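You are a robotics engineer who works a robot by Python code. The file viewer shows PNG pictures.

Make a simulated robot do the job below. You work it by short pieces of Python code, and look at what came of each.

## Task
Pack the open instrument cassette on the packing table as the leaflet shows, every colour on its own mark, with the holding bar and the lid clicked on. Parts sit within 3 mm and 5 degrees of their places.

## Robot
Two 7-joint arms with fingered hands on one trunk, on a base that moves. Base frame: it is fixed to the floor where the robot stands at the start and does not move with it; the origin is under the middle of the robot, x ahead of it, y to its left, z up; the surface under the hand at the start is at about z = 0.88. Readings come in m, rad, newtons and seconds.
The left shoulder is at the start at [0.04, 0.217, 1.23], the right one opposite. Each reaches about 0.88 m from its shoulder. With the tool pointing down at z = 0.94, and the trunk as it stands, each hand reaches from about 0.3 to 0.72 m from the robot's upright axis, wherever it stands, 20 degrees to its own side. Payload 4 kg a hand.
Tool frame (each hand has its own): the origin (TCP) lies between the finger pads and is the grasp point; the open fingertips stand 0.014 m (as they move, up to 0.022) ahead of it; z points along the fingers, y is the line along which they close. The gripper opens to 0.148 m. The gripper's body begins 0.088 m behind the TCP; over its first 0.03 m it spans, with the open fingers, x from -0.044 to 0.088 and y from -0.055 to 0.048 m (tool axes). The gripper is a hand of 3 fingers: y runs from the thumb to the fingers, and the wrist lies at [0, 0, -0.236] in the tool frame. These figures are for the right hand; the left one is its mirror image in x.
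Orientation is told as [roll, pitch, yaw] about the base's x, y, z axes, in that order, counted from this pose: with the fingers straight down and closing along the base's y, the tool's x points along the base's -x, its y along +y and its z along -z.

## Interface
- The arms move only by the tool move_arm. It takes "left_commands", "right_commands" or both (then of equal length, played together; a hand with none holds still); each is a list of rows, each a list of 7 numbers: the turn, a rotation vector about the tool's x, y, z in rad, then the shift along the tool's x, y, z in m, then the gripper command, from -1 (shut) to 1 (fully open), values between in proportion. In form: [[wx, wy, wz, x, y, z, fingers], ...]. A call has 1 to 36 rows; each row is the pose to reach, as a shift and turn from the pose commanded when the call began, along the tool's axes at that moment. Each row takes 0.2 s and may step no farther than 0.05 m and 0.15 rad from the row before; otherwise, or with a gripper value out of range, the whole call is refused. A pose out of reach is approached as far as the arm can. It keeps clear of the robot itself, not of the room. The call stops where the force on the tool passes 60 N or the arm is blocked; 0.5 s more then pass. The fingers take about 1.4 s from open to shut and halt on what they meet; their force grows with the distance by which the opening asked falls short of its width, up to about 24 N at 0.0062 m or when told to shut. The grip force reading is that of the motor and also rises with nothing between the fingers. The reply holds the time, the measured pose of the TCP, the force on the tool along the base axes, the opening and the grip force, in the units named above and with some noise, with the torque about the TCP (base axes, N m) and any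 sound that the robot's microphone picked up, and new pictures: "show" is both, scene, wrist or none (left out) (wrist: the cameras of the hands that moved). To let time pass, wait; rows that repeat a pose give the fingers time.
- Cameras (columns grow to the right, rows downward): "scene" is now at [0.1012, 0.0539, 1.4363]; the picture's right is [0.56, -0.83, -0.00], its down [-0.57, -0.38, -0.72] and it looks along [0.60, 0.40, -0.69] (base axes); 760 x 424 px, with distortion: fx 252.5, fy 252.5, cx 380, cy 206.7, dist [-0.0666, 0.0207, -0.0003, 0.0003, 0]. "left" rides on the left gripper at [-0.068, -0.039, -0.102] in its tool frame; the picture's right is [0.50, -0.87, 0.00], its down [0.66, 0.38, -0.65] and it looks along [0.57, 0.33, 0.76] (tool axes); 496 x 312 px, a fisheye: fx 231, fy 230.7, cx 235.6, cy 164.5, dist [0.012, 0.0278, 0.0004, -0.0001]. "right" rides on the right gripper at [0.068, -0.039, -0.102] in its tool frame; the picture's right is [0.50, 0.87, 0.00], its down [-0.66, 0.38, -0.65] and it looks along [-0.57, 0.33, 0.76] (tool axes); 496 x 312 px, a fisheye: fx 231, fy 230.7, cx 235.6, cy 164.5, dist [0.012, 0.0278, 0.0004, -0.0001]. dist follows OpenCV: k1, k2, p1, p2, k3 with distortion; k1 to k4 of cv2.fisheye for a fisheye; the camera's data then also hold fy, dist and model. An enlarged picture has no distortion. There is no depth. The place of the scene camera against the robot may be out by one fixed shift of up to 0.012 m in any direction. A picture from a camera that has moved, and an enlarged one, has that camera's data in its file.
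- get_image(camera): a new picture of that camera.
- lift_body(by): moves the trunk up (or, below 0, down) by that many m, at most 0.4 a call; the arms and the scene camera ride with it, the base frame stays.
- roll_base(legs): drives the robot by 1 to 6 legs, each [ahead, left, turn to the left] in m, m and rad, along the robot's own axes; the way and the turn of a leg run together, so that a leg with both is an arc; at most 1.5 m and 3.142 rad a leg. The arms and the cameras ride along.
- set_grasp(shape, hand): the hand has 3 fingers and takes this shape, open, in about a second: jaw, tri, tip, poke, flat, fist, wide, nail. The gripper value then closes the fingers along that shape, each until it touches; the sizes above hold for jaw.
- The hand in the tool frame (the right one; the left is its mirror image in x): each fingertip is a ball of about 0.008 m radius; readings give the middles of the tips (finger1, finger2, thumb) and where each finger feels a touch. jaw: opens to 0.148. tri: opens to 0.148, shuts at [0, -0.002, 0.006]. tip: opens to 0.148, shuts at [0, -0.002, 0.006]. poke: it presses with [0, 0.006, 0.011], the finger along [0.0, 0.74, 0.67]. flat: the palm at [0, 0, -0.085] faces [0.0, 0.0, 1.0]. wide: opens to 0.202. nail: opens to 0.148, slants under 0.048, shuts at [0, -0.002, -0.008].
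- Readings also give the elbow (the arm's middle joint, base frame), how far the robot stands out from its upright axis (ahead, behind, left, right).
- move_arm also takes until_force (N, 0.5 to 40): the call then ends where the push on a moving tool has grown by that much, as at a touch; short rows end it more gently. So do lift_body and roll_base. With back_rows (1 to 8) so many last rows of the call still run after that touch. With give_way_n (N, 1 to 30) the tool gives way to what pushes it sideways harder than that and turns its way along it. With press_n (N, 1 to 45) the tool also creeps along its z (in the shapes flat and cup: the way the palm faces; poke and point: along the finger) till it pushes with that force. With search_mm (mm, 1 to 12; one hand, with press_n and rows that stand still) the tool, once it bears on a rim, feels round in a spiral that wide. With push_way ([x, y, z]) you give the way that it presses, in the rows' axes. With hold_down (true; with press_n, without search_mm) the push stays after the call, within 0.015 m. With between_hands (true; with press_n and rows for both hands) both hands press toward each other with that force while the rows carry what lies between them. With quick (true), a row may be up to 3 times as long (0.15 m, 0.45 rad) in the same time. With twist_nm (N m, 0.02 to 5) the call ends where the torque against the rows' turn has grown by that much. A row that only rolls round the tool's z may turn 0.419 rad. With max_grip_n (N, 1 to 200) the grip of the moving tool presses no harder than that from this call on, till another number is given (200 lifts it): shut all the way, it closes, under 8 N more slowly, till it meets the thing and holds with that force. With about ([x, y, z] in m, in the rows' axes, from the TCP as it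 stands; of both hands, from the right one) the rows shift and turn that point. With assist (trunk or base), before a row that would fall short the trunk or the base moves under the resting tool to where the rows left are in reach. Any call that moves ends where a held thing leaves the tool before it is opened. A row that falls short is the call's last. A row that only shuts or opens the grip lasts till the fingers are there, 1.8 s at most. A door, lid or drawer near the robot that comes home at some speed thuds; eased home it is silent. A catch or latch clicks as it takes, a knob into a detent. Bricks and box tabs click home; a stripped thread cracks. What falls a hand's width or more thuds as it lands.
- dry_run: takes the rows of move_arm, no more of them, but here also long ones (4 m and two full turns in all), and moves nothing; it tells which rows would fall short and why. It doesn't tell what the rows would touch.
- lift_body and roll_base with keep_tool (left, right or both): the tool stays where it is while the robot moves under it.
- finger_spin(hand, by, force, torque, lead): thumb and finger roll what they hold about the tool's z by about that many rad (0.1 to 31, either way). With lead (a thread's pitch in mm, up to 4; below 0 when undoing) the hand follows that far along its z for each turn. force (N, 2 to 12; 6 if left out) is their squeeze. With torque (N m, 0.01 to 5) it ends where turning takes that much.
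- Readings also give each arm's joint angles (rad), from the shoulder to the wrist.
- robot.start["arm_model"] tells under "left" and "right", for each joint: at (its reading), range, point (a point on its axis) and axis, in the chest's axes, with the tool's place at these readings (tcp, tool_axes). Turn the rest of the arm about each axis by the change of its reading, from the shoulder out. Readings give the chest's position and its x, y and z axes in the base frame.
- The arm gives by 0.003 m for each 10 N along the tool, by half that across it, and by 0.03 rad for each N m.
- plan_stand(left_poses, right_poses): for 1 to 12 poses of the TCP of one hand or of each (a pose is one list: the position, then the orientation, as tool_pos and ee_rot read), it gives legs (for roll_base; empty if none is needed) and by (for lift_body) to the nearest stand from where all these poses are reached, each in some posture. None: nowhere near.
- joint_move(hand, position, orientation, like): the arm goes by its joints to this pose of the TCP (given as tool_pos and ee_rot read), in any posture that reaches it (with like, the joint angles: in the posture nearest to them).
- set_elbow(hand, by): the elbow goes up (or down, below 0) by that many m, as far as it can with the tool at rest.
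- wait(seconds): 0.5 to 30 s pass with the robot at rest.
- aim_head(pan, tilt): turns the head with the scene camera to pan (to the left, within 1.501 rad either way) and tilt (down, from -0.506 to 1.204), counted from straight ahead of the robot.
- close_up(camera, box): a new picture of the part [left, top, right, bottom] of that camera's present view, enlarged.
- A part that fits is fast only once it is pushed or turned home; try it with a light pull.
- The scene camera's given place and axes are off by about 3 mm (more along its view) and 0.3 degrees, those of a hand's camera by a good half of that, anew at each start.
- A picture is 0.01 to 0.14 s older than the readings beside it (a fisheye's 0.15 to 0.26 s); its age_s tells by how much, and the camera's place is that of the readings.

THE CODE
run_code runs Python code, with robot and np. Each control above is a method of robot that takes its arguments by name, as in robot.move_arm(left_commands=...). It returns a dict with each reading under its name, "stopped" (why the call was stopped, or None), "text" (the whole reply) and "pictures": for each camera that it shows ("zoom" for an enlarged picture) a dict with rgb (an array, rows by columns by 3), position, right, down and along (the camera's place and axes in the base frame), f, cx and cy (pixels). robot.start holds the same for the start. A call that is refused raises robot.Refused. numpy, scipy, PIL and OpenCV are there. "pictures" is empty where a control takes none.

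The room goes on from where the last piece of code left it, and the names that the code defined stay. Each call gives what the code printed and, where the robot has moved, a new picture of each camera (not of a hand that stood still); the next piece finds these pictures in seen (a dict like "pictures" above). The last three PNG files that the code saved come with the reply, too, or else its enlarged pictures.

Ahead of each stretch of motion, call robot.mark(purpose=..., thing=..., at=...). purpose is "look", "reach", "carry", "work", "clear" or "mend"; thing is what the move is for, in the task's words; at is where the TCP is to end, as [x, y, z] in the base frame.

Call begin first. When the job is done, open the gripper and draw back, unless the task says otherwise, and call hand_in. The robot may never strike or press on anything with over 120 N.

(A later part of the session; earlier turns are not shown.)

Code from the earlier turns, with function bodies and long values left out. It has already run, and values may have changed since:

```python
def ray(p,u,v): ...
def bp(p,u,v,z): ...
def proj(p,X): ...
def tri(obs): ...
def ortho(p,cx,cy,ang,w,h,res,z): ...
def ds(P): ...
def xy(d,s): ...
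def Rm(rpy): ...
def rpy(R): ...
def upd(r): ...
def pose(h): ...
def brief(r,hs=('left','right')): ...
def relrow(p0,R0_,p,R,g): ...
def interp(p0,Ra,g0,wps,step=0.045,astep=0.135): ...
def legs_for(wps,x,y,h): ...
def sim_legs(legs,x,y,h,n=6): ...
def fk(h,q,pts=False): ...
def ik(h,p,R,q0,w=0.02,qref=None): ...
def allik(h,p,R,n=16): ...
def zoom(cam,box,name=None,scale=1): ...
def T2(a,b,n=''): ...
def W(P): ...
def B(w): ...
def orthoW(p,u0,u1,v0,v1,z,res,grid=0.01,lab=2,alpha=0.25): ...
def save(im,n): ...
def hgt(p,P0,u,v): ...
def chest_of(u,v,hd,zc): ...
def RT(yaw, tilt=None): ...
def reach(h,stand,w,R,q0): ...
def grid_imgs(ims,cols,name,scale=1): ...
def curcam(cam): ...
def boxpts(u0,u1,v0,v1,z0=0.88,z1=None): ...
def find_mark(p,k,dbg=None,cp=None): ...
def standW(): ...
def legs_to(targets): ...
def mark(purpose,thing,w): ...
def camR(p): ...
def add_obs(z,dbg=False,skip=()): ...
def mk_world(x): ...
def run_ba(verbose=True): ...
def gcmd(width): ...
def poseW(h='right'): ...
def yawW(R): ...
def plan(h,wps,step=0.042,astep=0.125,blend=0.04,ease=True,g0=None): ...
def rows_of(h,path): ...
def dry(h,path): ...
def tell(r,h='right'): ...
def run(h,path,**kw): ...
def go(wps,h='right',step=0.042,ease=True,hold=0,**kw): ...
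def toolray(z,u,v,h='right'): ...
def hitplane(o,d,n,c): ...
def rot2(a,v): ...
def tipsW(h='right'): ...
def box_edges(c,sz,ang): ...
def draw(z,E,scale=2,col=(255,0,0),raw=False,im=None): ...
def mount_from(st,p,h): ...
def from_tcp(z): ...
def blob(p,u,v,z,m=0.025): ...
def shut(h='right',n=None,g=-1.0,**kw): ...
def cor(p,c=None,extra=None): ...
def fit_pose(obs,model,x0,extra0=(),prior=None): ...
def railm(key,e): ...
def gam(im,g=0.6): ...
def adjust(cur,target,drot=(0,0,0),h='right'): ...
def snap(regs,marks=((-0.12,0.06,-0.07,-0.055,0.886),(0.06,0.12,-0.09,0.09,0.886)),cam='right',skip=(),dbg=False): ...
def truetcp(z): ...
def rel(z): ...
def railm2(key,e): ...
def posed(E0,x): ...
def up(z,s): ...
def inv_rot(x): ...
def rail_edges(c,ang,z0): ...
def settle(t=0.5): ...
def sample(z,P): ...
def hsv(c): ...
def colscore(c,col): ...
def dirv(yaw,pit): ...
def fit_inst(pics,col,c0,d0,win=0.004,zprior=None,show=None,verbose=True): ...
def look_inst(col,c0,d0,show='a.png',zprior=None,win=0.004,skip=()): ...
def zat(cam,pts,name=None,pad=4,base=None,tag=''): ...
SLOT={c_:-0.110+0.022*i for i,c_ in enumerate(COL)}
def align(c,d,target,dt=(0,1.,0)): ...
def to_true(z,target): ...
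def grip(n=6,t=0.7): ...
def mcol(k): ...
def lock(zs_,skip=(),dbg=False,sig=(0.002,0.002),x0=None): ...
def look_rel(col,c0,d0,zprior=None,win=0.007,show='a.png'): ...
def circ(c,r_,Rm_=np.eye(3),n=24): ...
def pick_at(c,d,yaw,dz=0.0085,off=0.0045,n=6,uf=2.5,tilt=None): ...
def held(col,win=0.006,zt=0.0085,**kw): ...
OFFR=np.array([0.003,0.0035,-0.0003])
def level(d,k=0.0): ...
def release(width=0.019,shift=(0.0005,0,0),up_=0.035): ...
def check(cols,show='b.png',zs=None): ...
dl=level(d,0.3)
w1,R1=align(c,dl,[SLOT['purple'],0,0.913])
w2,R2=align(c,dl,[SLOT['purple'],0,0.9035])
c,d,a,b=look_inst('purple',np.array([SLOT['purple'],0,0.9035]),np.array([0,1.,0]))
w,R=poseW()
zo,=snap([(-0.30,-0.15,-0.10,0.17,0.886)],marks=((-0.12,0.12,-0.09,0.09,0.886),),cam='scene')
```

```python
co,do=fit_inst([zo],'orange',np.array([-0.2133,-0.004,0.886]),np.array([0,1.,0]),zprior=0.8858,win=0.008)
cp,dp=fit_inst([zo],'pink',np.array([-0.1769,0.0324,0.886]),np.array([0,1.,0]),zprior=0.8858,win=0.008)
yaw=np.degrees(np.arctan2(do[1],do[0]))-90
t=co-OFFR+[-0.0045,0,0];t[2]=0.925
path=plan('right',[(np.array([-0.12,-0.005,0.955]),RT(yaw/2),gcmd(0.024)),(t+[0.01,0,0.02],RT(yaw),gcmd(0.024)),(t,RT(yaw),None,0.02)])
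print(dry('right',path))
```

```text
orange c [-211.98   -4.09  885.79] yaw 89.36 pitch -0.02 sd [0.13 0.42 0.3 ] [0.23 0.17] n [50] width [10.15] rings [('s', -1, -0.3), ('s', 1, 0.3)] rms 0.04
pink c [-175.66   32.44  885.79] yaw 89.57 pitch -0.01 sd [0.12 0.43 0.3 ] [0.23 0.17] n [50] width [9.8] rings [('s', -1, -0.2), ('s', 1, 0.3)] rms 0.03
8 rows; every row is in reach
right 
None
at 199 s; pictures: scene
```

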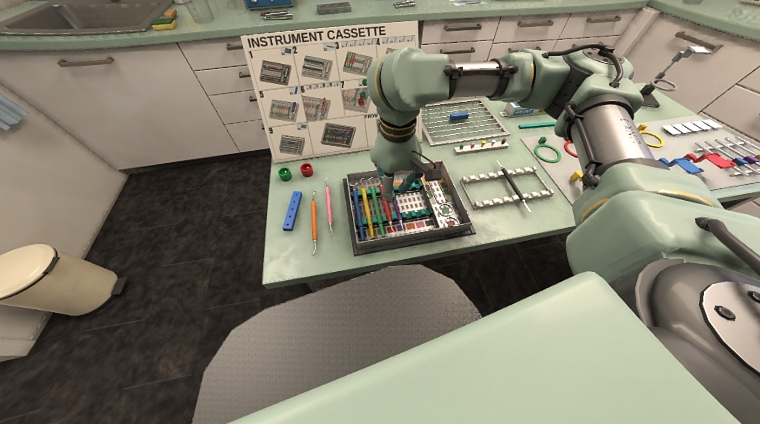

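```python
mark('reach','orange instrument',np.r_[t[:2],0.895])
r=run('right',path);settle()
c,d,a=look_rel('orange',co-OFFR,do,zprior=0.8858)
c2,d2,a2,b2=look_inst('orange',co,do,show='b.png',zprior=0.8858)
```

```text
t=201.0 stop=None W=[-217.5   -8.3  927. ] rpy=[-0.11  0.   -0.63] F=[ 0.5 -0.5  0.1] T=[ 0.02 -0.01 -0.02] w=0.0233 gf=0.0
   | right joints allow a turn about the tool's z of: [3.142, -4.189]
orange c [-215.78   -7.68  885.96] yaw 89.41 pitch 0.06 sd [0.11 0.28 0.34] [0.14 0.18] n [40] width [9.95] rings [('r', -1, 0.8), ('r', 1, -1.1)] rms 0.27
right edges 149 / 167 (u:28) marks 6 ex [-2.84  0.05  1.06 -0.11 -1.84  1.28] rms 0.10
tcp by marks [-213.35   -4.87  925.7 ] reading [-217.64   -8.47  926.6 ]
scene edges 424 / 530 (u:246) marks 22 ex [-0.55 -0.13 -0.81 -1.44  0.17 -0.52] rms 0.17
orange c [-211.45   -4.36  885.74] yaw 89.34 pitch 0.01 sd [0.09 0.2  0.28] [0.14 0.16] n [40, 36] width [9.9, 9.82] rings [('r', -1, 0.3), ('r', 1, -0.2), ('s', -1, -0.5), ('s', 1, 0.1)] rms 0.47
at 201 s; pictures: scene, right, a.png, b.png
```

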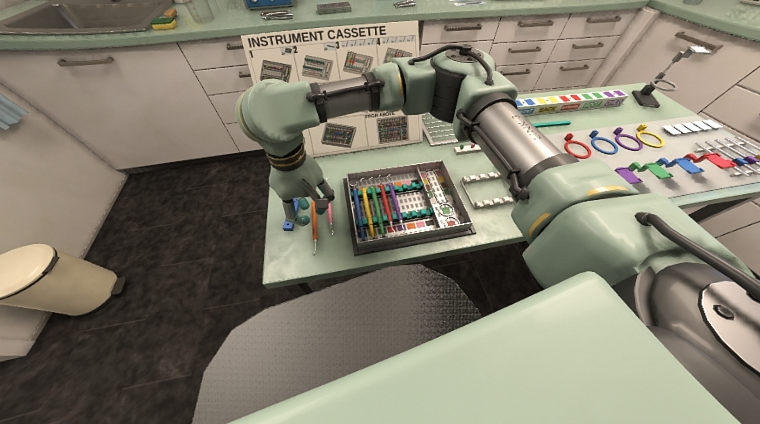

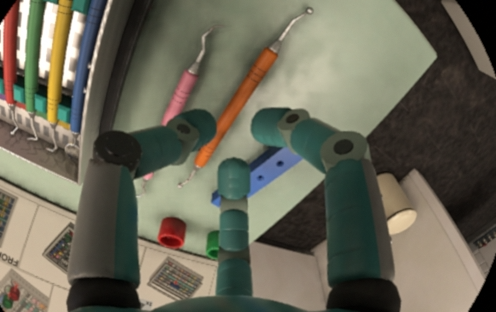

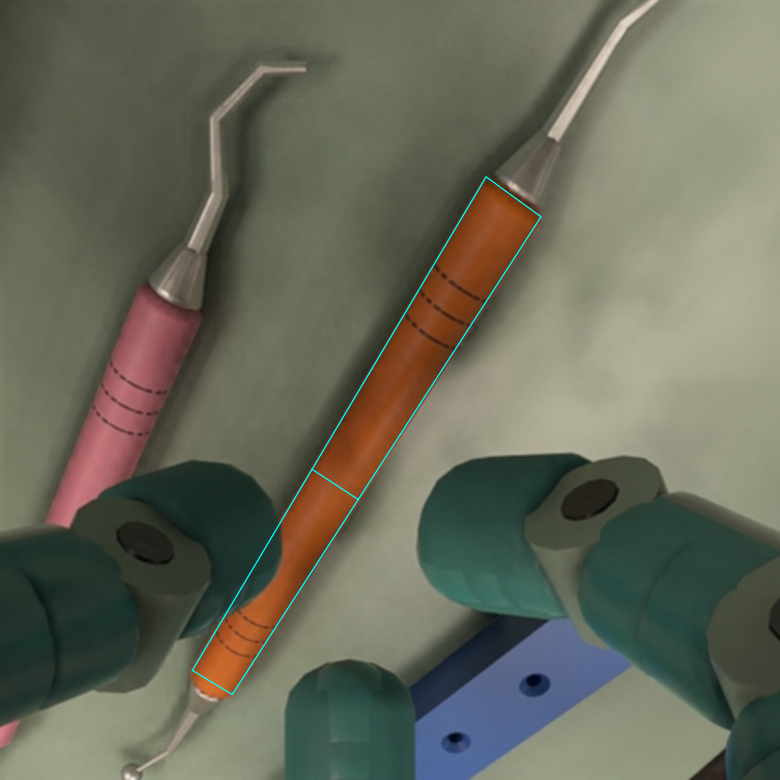

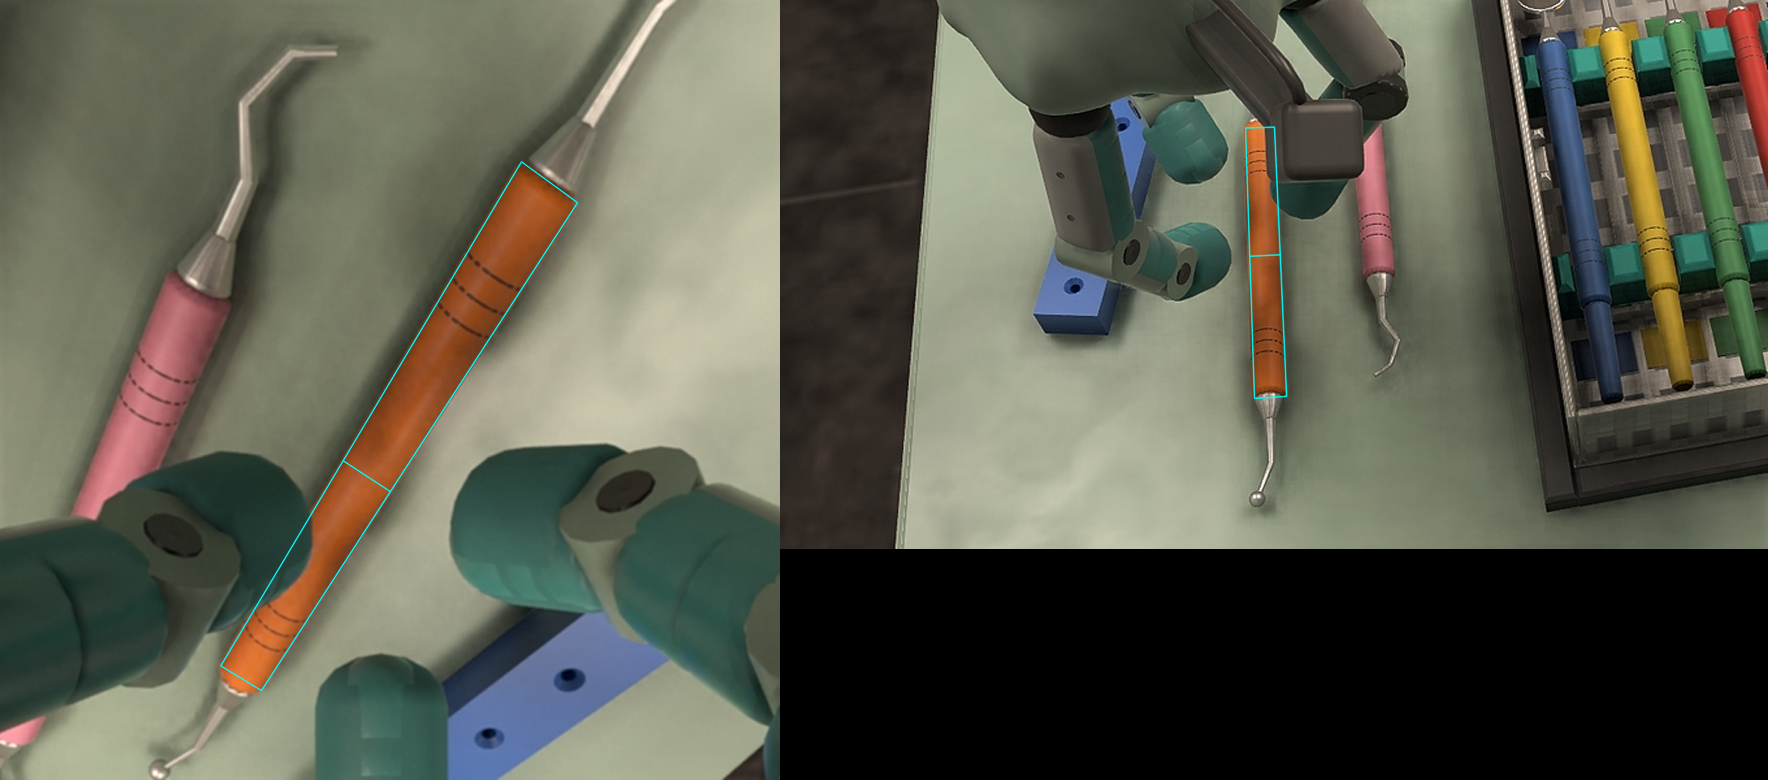

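```python
R=RT(-0.6);t=np.array([c[0]-0.005,c[1],0.8945])
r=go([(t+[0,0,0.013],R,None,0.012),(t,R,None,0.004)],until_force=2)
r=grip(6)
z=rel(zat('right',boxpts(-0.24,-0.19,-0.07,0.06,0.88,0.9),'a.png'))
```

```text
t=204.1 stop=stopped in row 7 (right hand): the force on the tool changed by as much as was asked; the commanded pose now lies on the row's line, as far along as the tool got W=[-222.6   -7.5  895.9] rpy=[ 0.17  0.17 -0.63] F=[0.3 0.  1.5] T=[-0.02 -0.01  0.  ] w=0.0239 gf=0.0
   | right_touch: [-, -, [-0.0009, -0.0217, 0.0152]]
   | right joints allow a turn about the tool's z of: [2.967, -4.189]
   | stopped in row 7 (right hand): the force on the tool changed by as much as was asked; the commanded pose now lies on the row's line, as far along as the tool got
t=205.6 stop=None W=[-222.4   -7.7  894.6] rpy=[ 0.23  0.17 -0.63] F=[-0.7 -0.4  2.9] T=[-0.03 -0.   -0.02] w=0.0061 gf=5.4
   | right_mean force: [-0.01, -0.63, 2.68]
   | right_touch: [[0.0034, 0.0009, 0.0069], [-0.0038, 0.0016, 0.0074], [-0.0001, -0.011, 0.0098]]
   tips [[0.006, 0.0032, 0.0062], [-0.0065, 0.0046, 0.0058], [0.0005, -0.0149, 0.0061]]
at 206 s; pictures: scene, right, a.png
```

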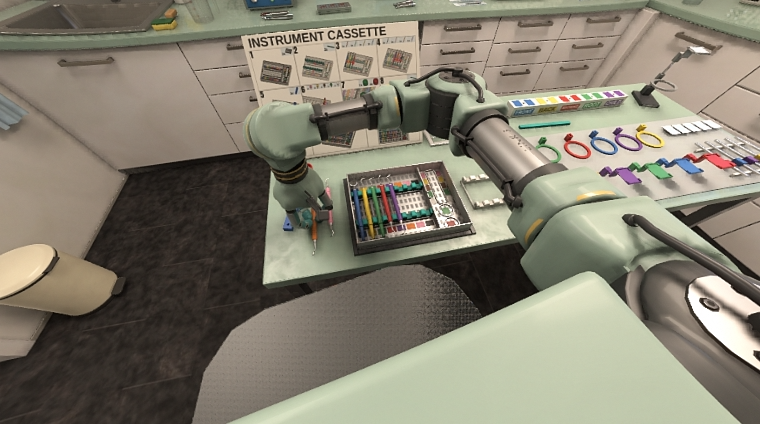

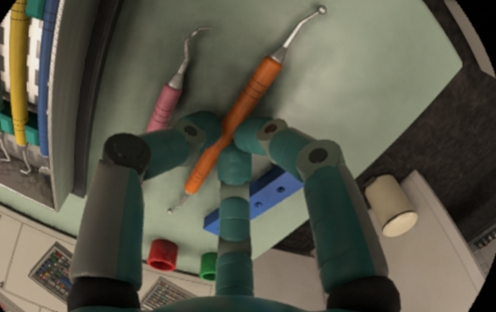

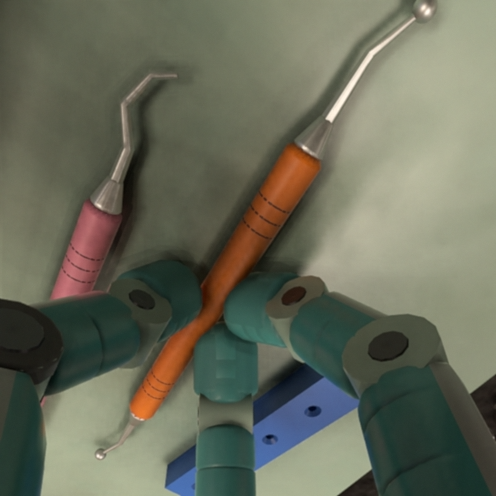

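```python
w,R=poseW()
mark('carry','orange instrument',np.array([SLOT['orange']-0.0085,-0.003,0.911]))
r=go([(w+[0,0,0.015],R,None,0.007),(w+[0.005,0,0.055],RT(-0.4),None,0.025),(np.array([SLOT['orange']-0.04,-0.003,0.955]),RT(0),None),(np.array([SLOT['orange']-0.0095,-0.003,0.937]),RT(0),None,0.025)])
settle()
c,d,a,b=held('orange',zt=0.0085)
```

```text
t=208.5 stop=None W=[ -9.2  -2.  938.2] rpy=[0. 0. 0.] F=[-0.2 -1.5 -0.5] T=[ 0.03  0.03 -0.01] w=0.0051 gf=5.4
   | right_touch: [-, -, [0.0001, -0.0079, 0.0093]]
   | right joints allow a turn about the tool's z of: [2.967, -4.014]
right edges 376 / 396 (u:180) marks 18 ex [-0.94 -0.28  1.11 -0.33  3.16  1.29] rms 0.15
tcp by marks [ -5.53   0.89 937.72] reading [ -9.09  -1.98 938.1 ]
scene edges 351 / 385 (u:201) marks 18 ex [-0.34  0.11 -0.79 -0.87 -0.21 -0.13] rms 0.16
orange c [ -1.06   1.16 927.3 ] yaw 90.02 pitch -0.06 sd [0.11 0.23 0.32] [0.15 0.36] n [27, 17] width [9.65, 9.55] rings [('r', -1, -0.0), ('r', 1, 0.0), ('s', -1, 0.1)] rms 0.18
in tool [-0.3 -4.5 10.4] [-1.     0.003 -0.001]
at 209 s; pictures: scene, right, a.png
```

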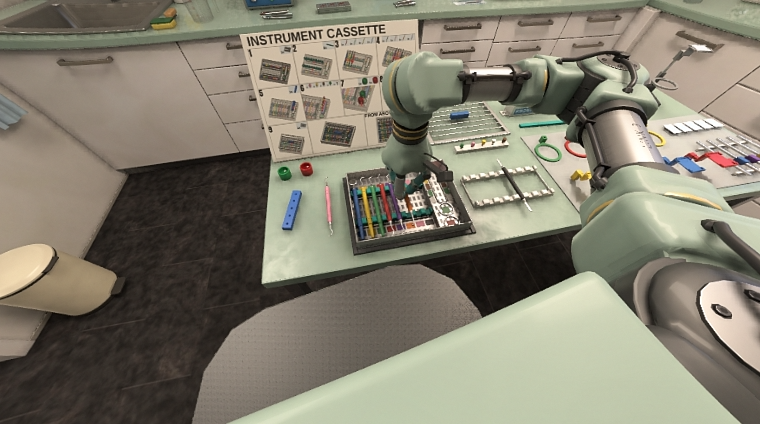

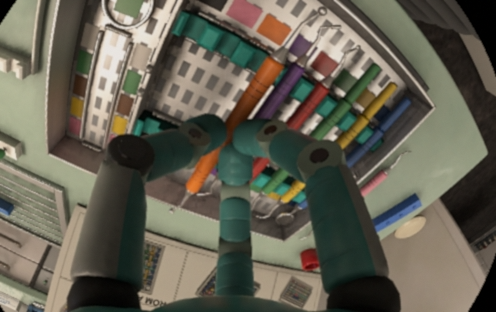

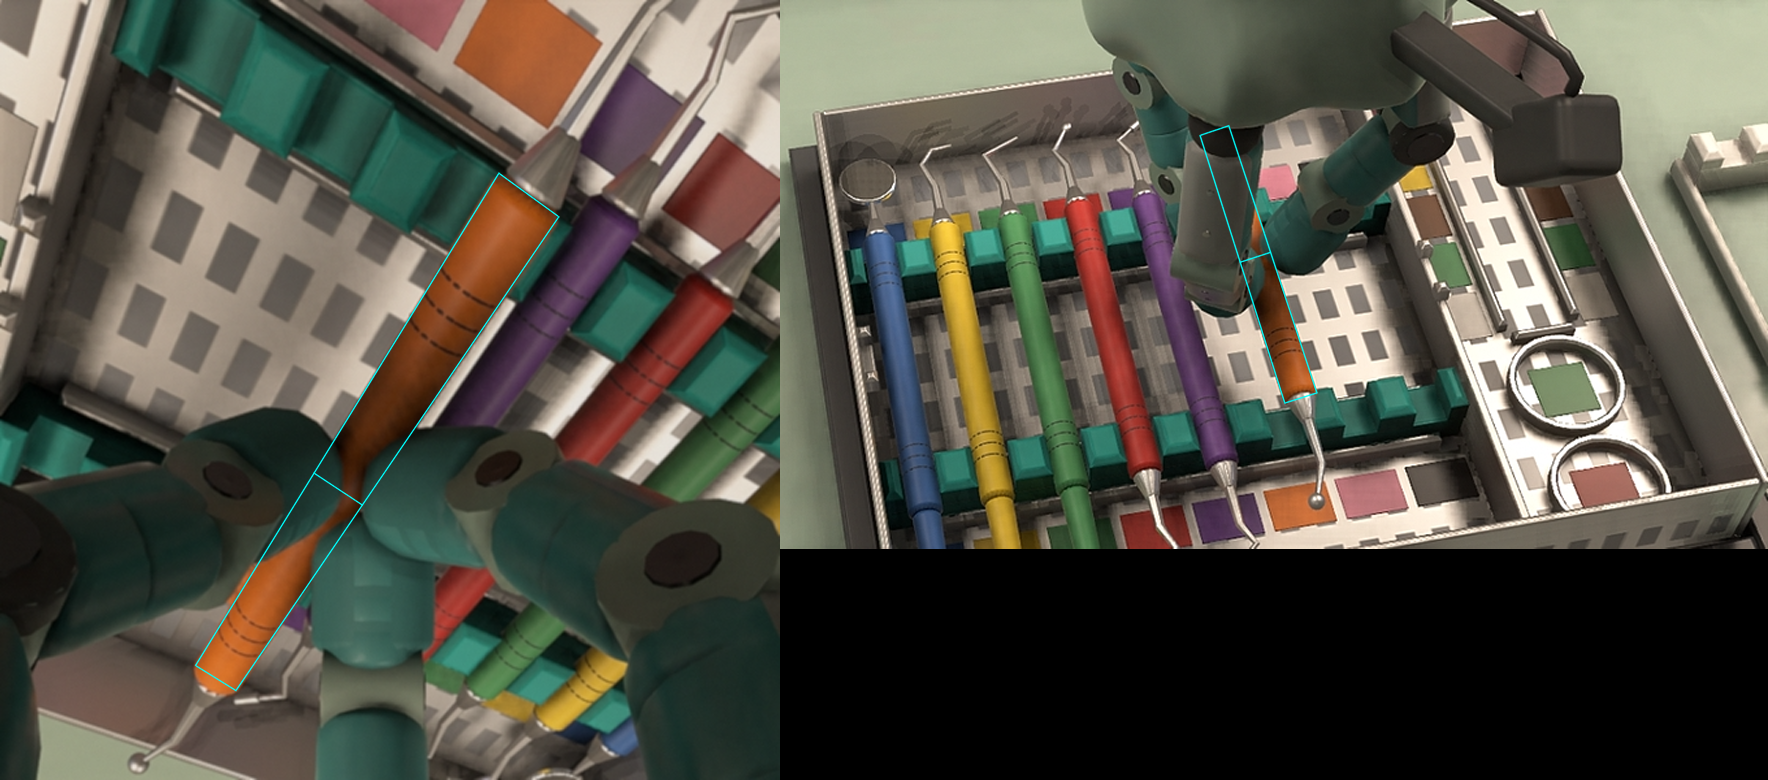

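```python
dl=level(d,0.3)
w1,R1=align(c,dl,[SLOT['orange'],0,0.913]);w2,R2=align(c,dl,[SLOT['orange'],0,0.9018])
r=go([(w1,R1,None,0.012),(w2,R2,None,0.004)],until_force=1.5)
settle()
c,d,a,b=look_inst('orange',np.array([SLOT['orange'],0,0.9018]),np.array([0,1.,0]))
```

```text
t=210.7 stop=None W=[ -9.3  -5.3 911.8] rpy=[-0.11  0.   -0.11] F=[ 0.   0.1 -0.1] T=[-0.01  0.04 -0.01] w=0.0051 gf=4.7
   | right_touch: [-, -, [0.0, -0.0087, 0.0088]]
   | right joints allow a turn about the tool's z of: [2.618, -4.014]
right edges 373 / 421 (u:186) marks 17 ex [-1.76  1.95  1.52  2.39  1.88  0.16] rms 0.13
tcp by marks [ -4.64  -0.95 910.98] reading [ -8.41  -4.86 911.9 ]
scene edges 312 / 358 (u:179) marks 19 ex [-0.28  0.   -0.9  -1.09 -0.27  0.17] rms 0.16
orange c [ -0.18  -1.12 901.4 ] yaw 90.25 pitch -0.74 sd [0.11 0.24 0.34] [0.15 0.37] n [29, 16] width [9.3, 9.52] rings [('r', -1, -0.1), ('r', 1, -0.0), ('s', -1, 0.3)] rms 0.38
at 211 s; pictures: scene, right, a.png
```

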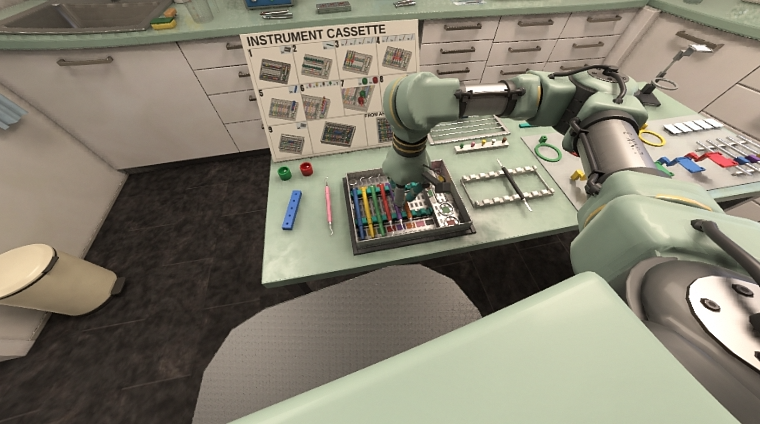

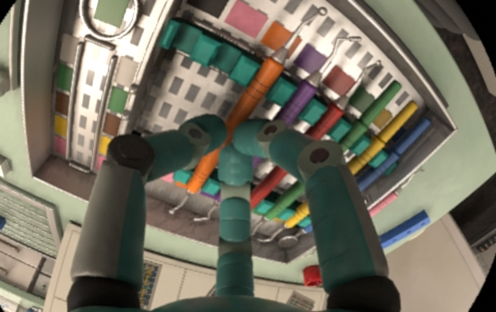

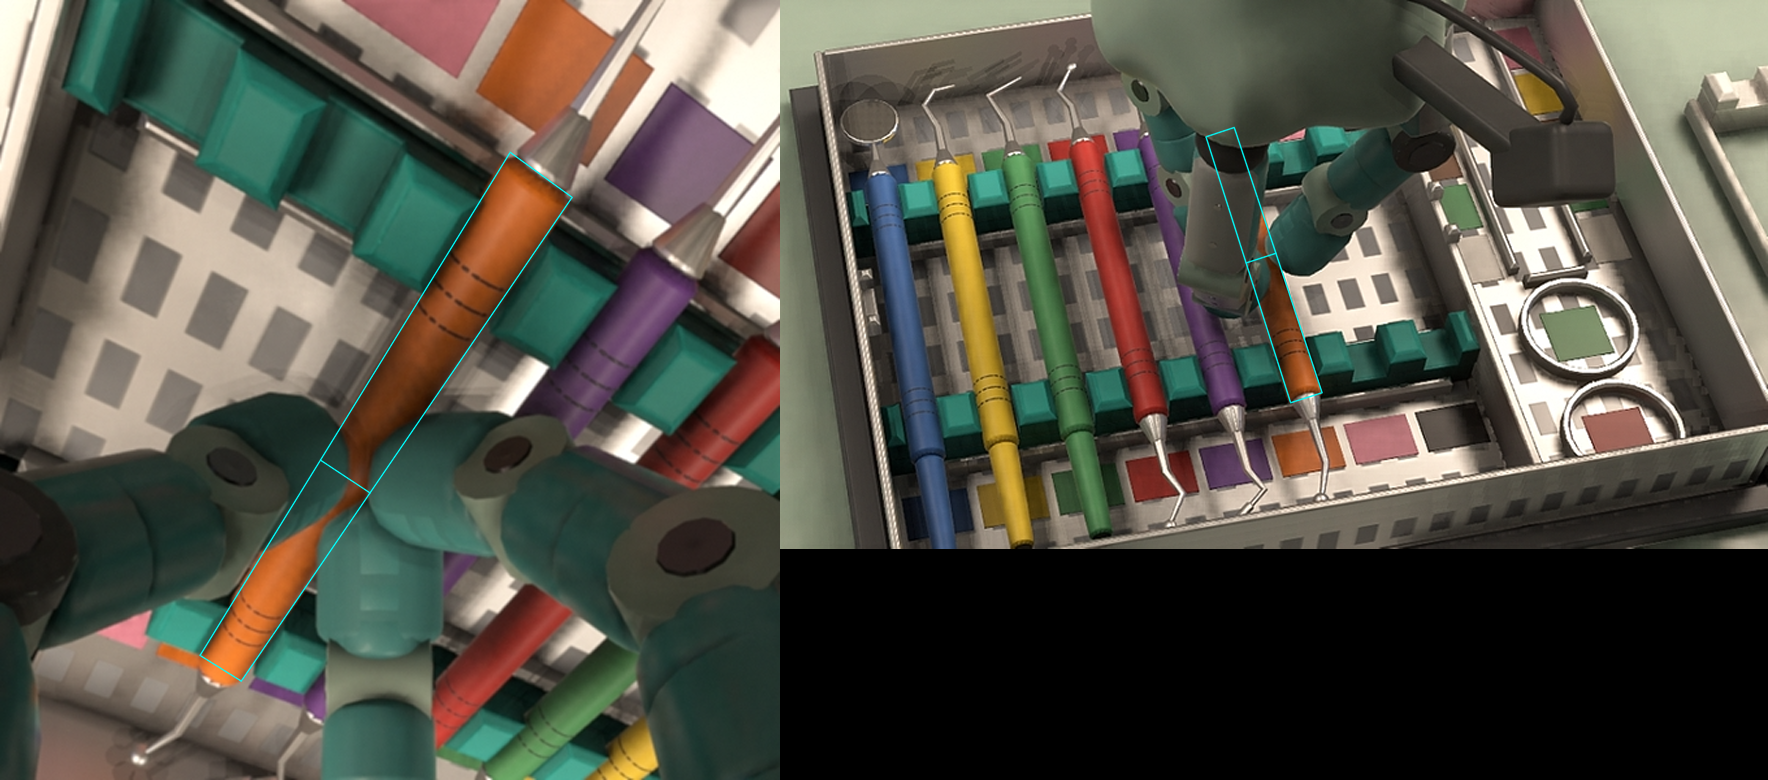

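```python
w,R=poseW();w=w+[0,0.0009,-0.0003]
r=go([(w,R,None)],ease=False)
mark('clear','orange instrument',w+[0.002,0,0.04])
r=go([(w+[0.0008,0,0.0003],R,gcmd(0.0165))],ease=False)
r=go([(w+[0.001,0,0.012],R,None,0.006),(w+[0.001,0,0.04],R,None,0.02)])
z=check(['purple','orange'])
zo,=snap([(-0.30,-0.15,-0.10,0.17,0.886)],marks=((-0.12,0.12,-0.09,0.09,0.886),),cam='scene')
cp,dp=fit_inst([zo],'pink',cp,dp,zprior=0.8858,win=0.008)
yaw=np.degrees(np.arctan2(dp[1],dp[0]))-90
t=cp-OFFR+[-0.006,0,0];t[2]=0.927
path=plan('right',[(np.array([-0.10,0.015,0.957]),RT(yaw/2),gcmd(0.022)),(t+[0.005,0,0.025],RT(yaw),gcmd(0.022)),(t,RT(yaw),None,0.02)])
mark('reach','pink instrument',np.r_[t[:2],0.895])
r=run('right',path);settle()
c,d,a=look_rel('pink',cp-OFFR,dp,zprior=0.8858)
```

```text
t=211.9 stop=None W=[ -8.   -3.5 911.9] rpy=[-0.11  0.   -0.11] F=[-0.5  0.3 -0.4] T=[-0.01 -0.03 -0.01] w=0.0051 gf=5.8
   | right_touch: [-, -, [-0.0009, -0.0074, 0.0084]]
   | right joints allow a turn about the tool's z of: [2.618, -4.014]
t=212.7 stop=None W=[ -7.5  -3.5 911.4] rpy=[-0.11  0.   -0.11] F=[ 0.9 -0.8  0. ] T=[-0.02 -0.    0.01] w=0.0156 gf=0.2
   | right_touch: [[0.0159, 0.0134, 0.0102], [-0.0155, 0.0143, 0.0109], -]
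   | right joints allow a turn about the tool's z of: [2.618, -4.014]
t=214.5 stop=None W=[ -7.2  -4.7 952.2] rpy=[-0.11  0.   -0.11] F=[-0.1  0.7  0.9] T=[0.01 0.04 0.01] w=0.0170 gf=0.1
   | right joints allow a turn about the tool's z of: [2.967, -4.189]
scene edges 401 / 452 (u:241) marks 20 ex [-0.48  0.55 -0.91 -0.14 -0.08  0.11] rms 0.17
purple c [-22.64  -0.21 899.99] yaw 89.96 pitch -0.01 sd [0.15 0.42 0.3 ] [0.31 0.17] n [42] width [9.32] rings [('s', -1, -0.2), ('s', 1, 0.2)] rms 0.37
orange c [ -0.68   1.11 900.  ] yaw 90.64 pitch -0.00 sd [0.33 0.52 0.3 ] [0.72 0.17] n [24] width [9.5] rings [('s', -1, -0.0)] rms 0.21
scene edges 397 / 446 (u:241) marks 20 ex [-0.47  0.57 -0.89 -0.12 -0.09  0.07] rms 0.17
pink c [-175.64   32.48  885.8 ] yaw 89.56 pitch -0.01 sd [0.12 0.43 0.3 ] [0.23 0.17] n [50] width [9.8] rings [('s', -1, -0.1), ('s', 1, 0.2)] rms 0.04
t=216.4 stop=None W=[-185.2   29.7  927.8] rpy=[-0.11  0.11 -0.11] F=[-1.5  0.8 -0.1] T=[-0.01 -0.04  0.02] w=0.0217 gf=0.0
   | right joints allow a turn about the tool's z of: [3.142, -4.189]
pink c [-178.65   29.13  885.8 ] yaw 89.66 pitch -0.00 sd [0.13 0.22 0.3 ] [0.25 0.17] n [30] width [9.85] rings [('r', -1, -0.0)] rms 0.11
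at 217 s; pictures: scene, right, b.png, a.png
```

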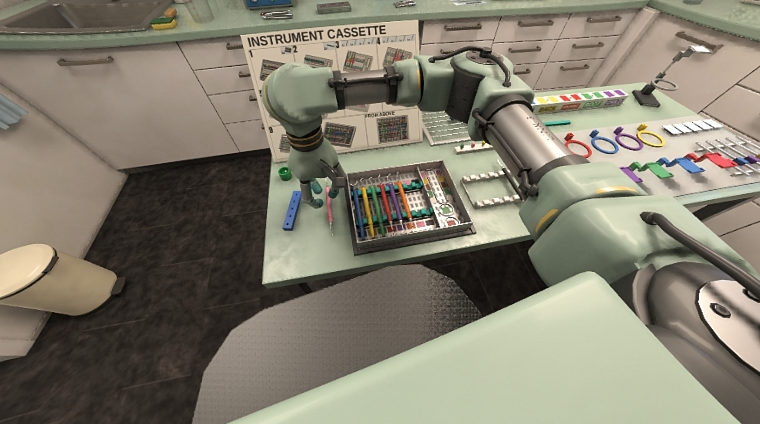

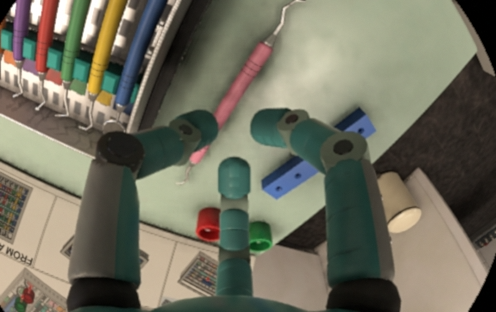

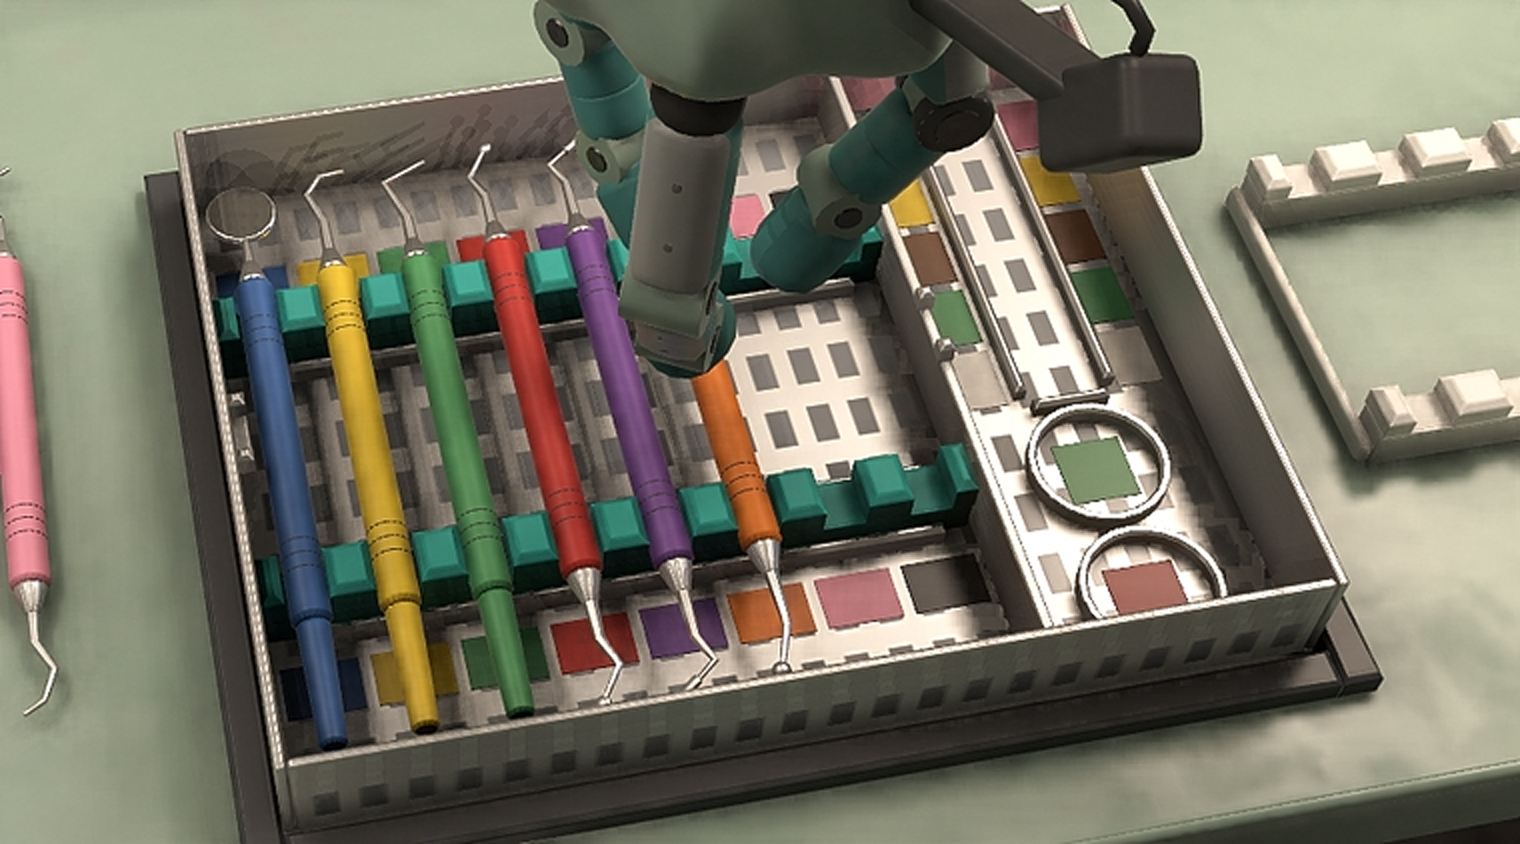

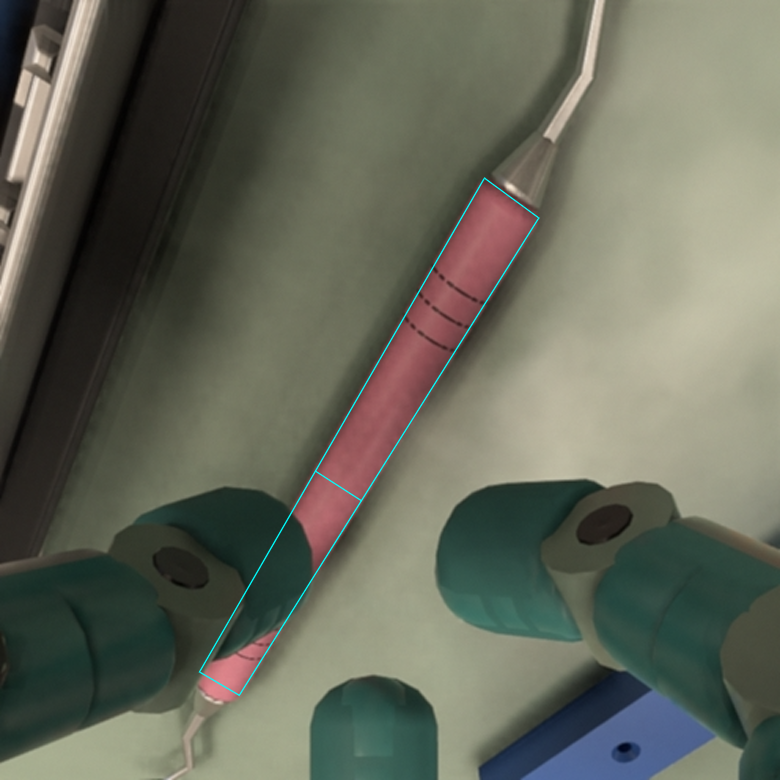

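```python
R=RT(-0.35);t=np.array([c[0]-0.0048,c[1],0.8945])
r=go([(t+[0,0,0.013],R,None,0.012),(t,R,None,0.004)],until_force=2)
r=grip(6)
z=rel(zat('right',boxpts(-0.2,-0.16,-0.04,0.09,0.88,0.9),'a.png'))
```

```text
t=219.3 stop=stopped in row 7 (right hand): the force on the tool changed by as much as was asked; the commanded pose now lies on the row's line, as far along as the tool got W=[-182.6   27.6  895.5] rpy=[ 0.29  0.   -0.69] F=[-0.5  0.2  1.4] T=[-0.   -0.01 -0.03] w=0.0227 gf=0.0
   | right_touch: [-, -, [0.0001, -0.0196, 0.0144]]
   | right joints allow a turn about the tool's z of: [2.967, -4.014]
   | stopped in row 7 (right hand): the force on the tool changed by as much as was asked; the commanded pose now lies on the row's line, as far along as the tool got
t=220.8 stop=None W=[-183.    29.1  896.3] rpy=[ 0.29  0.   -0.69] F=[-0.3 -0.7  2.8] T=[-0.02 -0.01 -0.01] w=0.0073 gf=4.6
   | right_mean force: [-0.08, -0.24, 2.48]
   | right_touch: [-, -, [0.0, -0.0116, 0.009]]
   tips [[0.005, 0.0037, 0.0059], [-0.006, 0.0045, 0.0059], [-0.0004, -0.0153, 0.0054]]
at 221 s; pictures: scene, right, a.png
```

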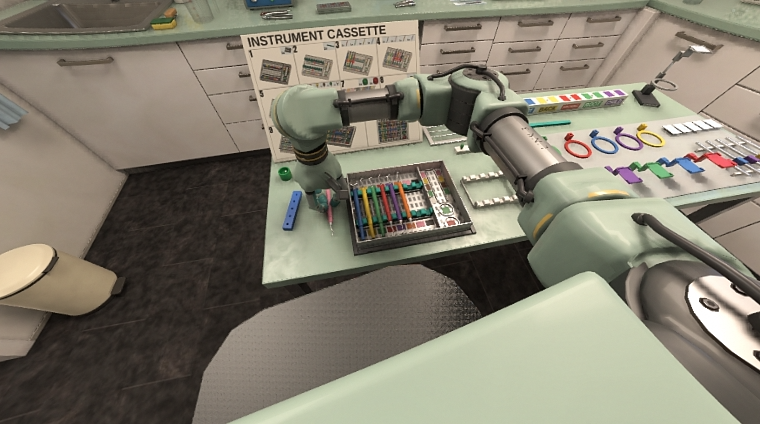

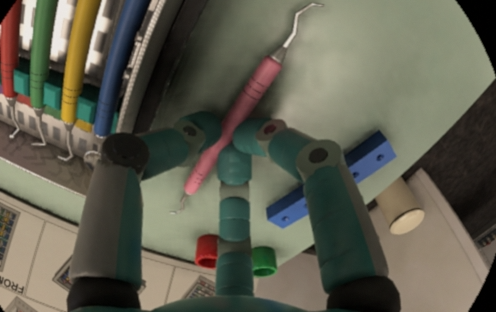

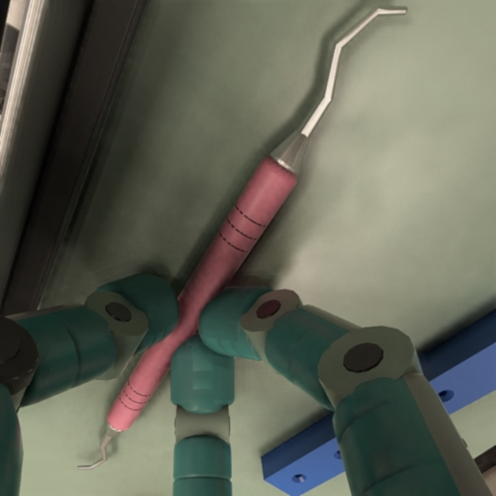

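```python
w,R=poseW()
mark('carry','pink instrument',np.array([SLOT['pink']-0.0085,-0.003,0.911]))
r=go([(w+[0,0,0.015],R,None,0.007),(w+[0.003,-0.002,0.057],RT(-0.4),None,0.025),(np.array([SLOT['pink']-0.04,-0.001,0.955]),RT(0),None),(np.array([SLOT['pink']-0.0095,-0.003,0.937]),RT(0),None,0.025)])
settle()
c,d,a,b=held('pink',zt=0.0085)
```

```text
t=223.6 stop=None W=[ 11.9  -3.  935.8] rpy=[ 0.11 -0.06  0.34] F=[-0.5  0.1  0.8] T=[ 0.02 -0.01  0.  ] w=0.0060 gf=4.9
   | right_touch: [-, -, [-0.0005, -0.0093, 0.0079]]
   | right joints allow a turn about the tool's z of: [2.967, -4.014]
right edges 360 / 415 (u:148) marks 19 ex [-1.62  0.15  1.99  0.44  1.57 -1.06] rms 0.13
tcp by marks [ 15.42   0.38 935.02] reading [ 12.12  -3.27 935.7 ]
scene edges 353 / 428 (u:206) marks 20 ex [ 0.05  0.62 -0.81  0.06 -0.77  0.05] rms 0.16
pink c [ 20.52   0.34 926.69] yaw 90.65 pitch -0.37 sd [0.11 0.23 0.3 ] [0.16 0.35] n [27, 17] width [9.7, 9.7] rings [('r', -1, 0.1), ('r', 1, 0.1), ('s', -1, -0.4)] rms 0.16
in tool [ 0.1 -5.1  8.3] [-1.     0.004  0.009]
at 224 s; pictures: scene, right, a.png
```

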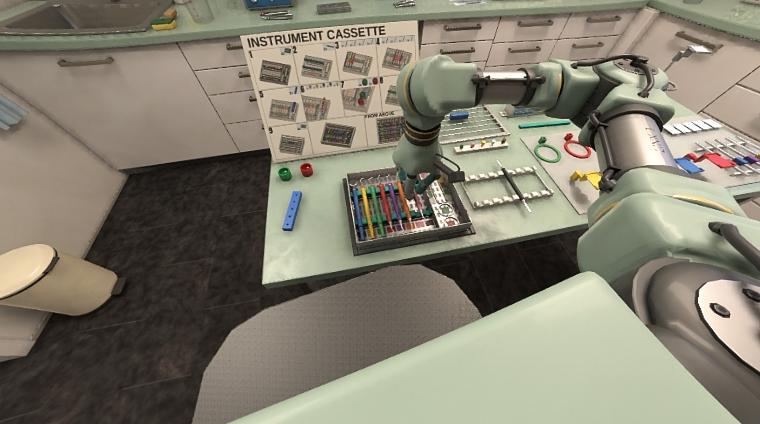

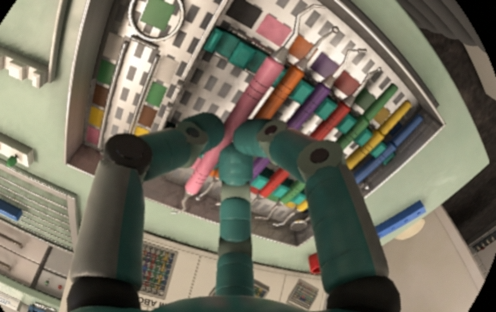

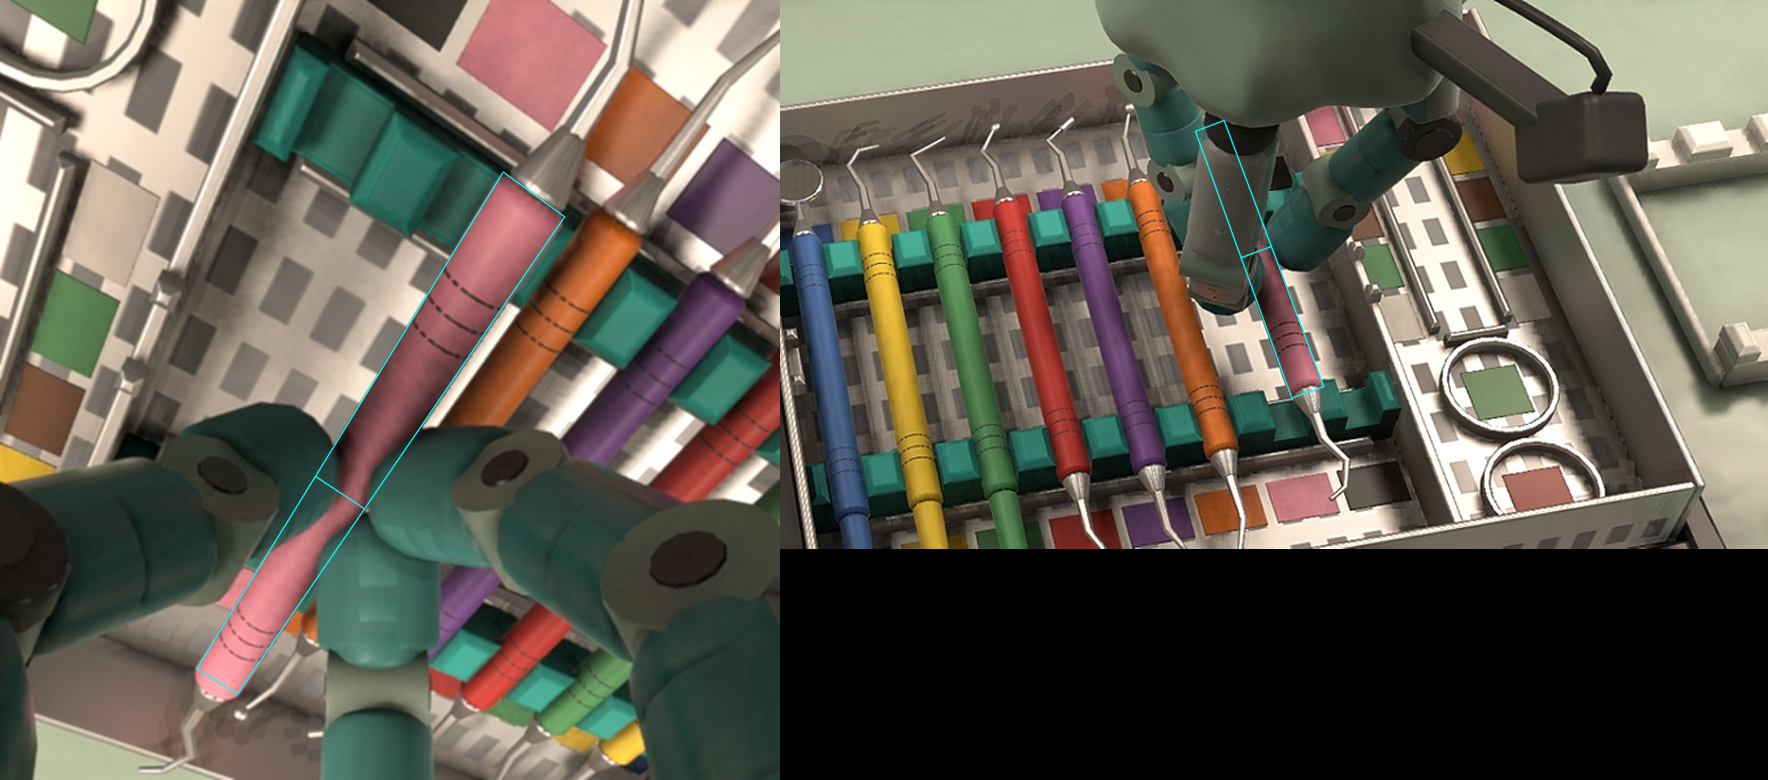

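```python
dl=level(d,0.3)
w1,R1=align(c,dl,[SLOT['pink'],0,0.913]);w2,R2=align(c,dl,[SLOT['pink'],0,0.9032])
r=go([(w1,R1,None,0.012),(w2,R2,None,0.004)],until_force=1.5)
settle()
c,d,a,b=look_inst('pink',np.array([SLOT['pink'],0,0.9028]),np.array([0,1.,0]))
```

```text
t=225.8 stop=None W=[ 13.1  -3.8 912.9] rpy=[-0.17 -0.52 -0.63] F=[-0.3  0.2  0.3] T=[-0.01 -0.02  0.01] w=0.0060 gf=4.8
   | right_touch: [-, -, [-0.0006, -0.0084, 0.0081]]
   | right joints allow a turn about the tool's z of: [2.618, -4.014]
right edges 323 / 373 (u:137) marks 17 ex [-1.52  1.23  1.2   2.51 -0.15  1.73] rms 0.13
tcp by marks [ 17.07   0.2  912.05] reading [ 13.17  -3.97 912.8 ]
scene edges 285 / 325 (u:169) marks 18 ex [-0.64  0.53 -1.08 -0.15  0.35  0.07] rms 0.14
pink c [ 22.1    0.07 903.78] yaw 89.96 pitch 0.50 sd [0.1  0.23 0.31] [0.14 0.35] n [33, 17] width [9.75, 9.65] rings [('r', -1, -0.1), ('r', 1, -0.0), ('s', -1, 0.2)] rms 0.12
at 226 s; pictures: scene, right, a.png
```

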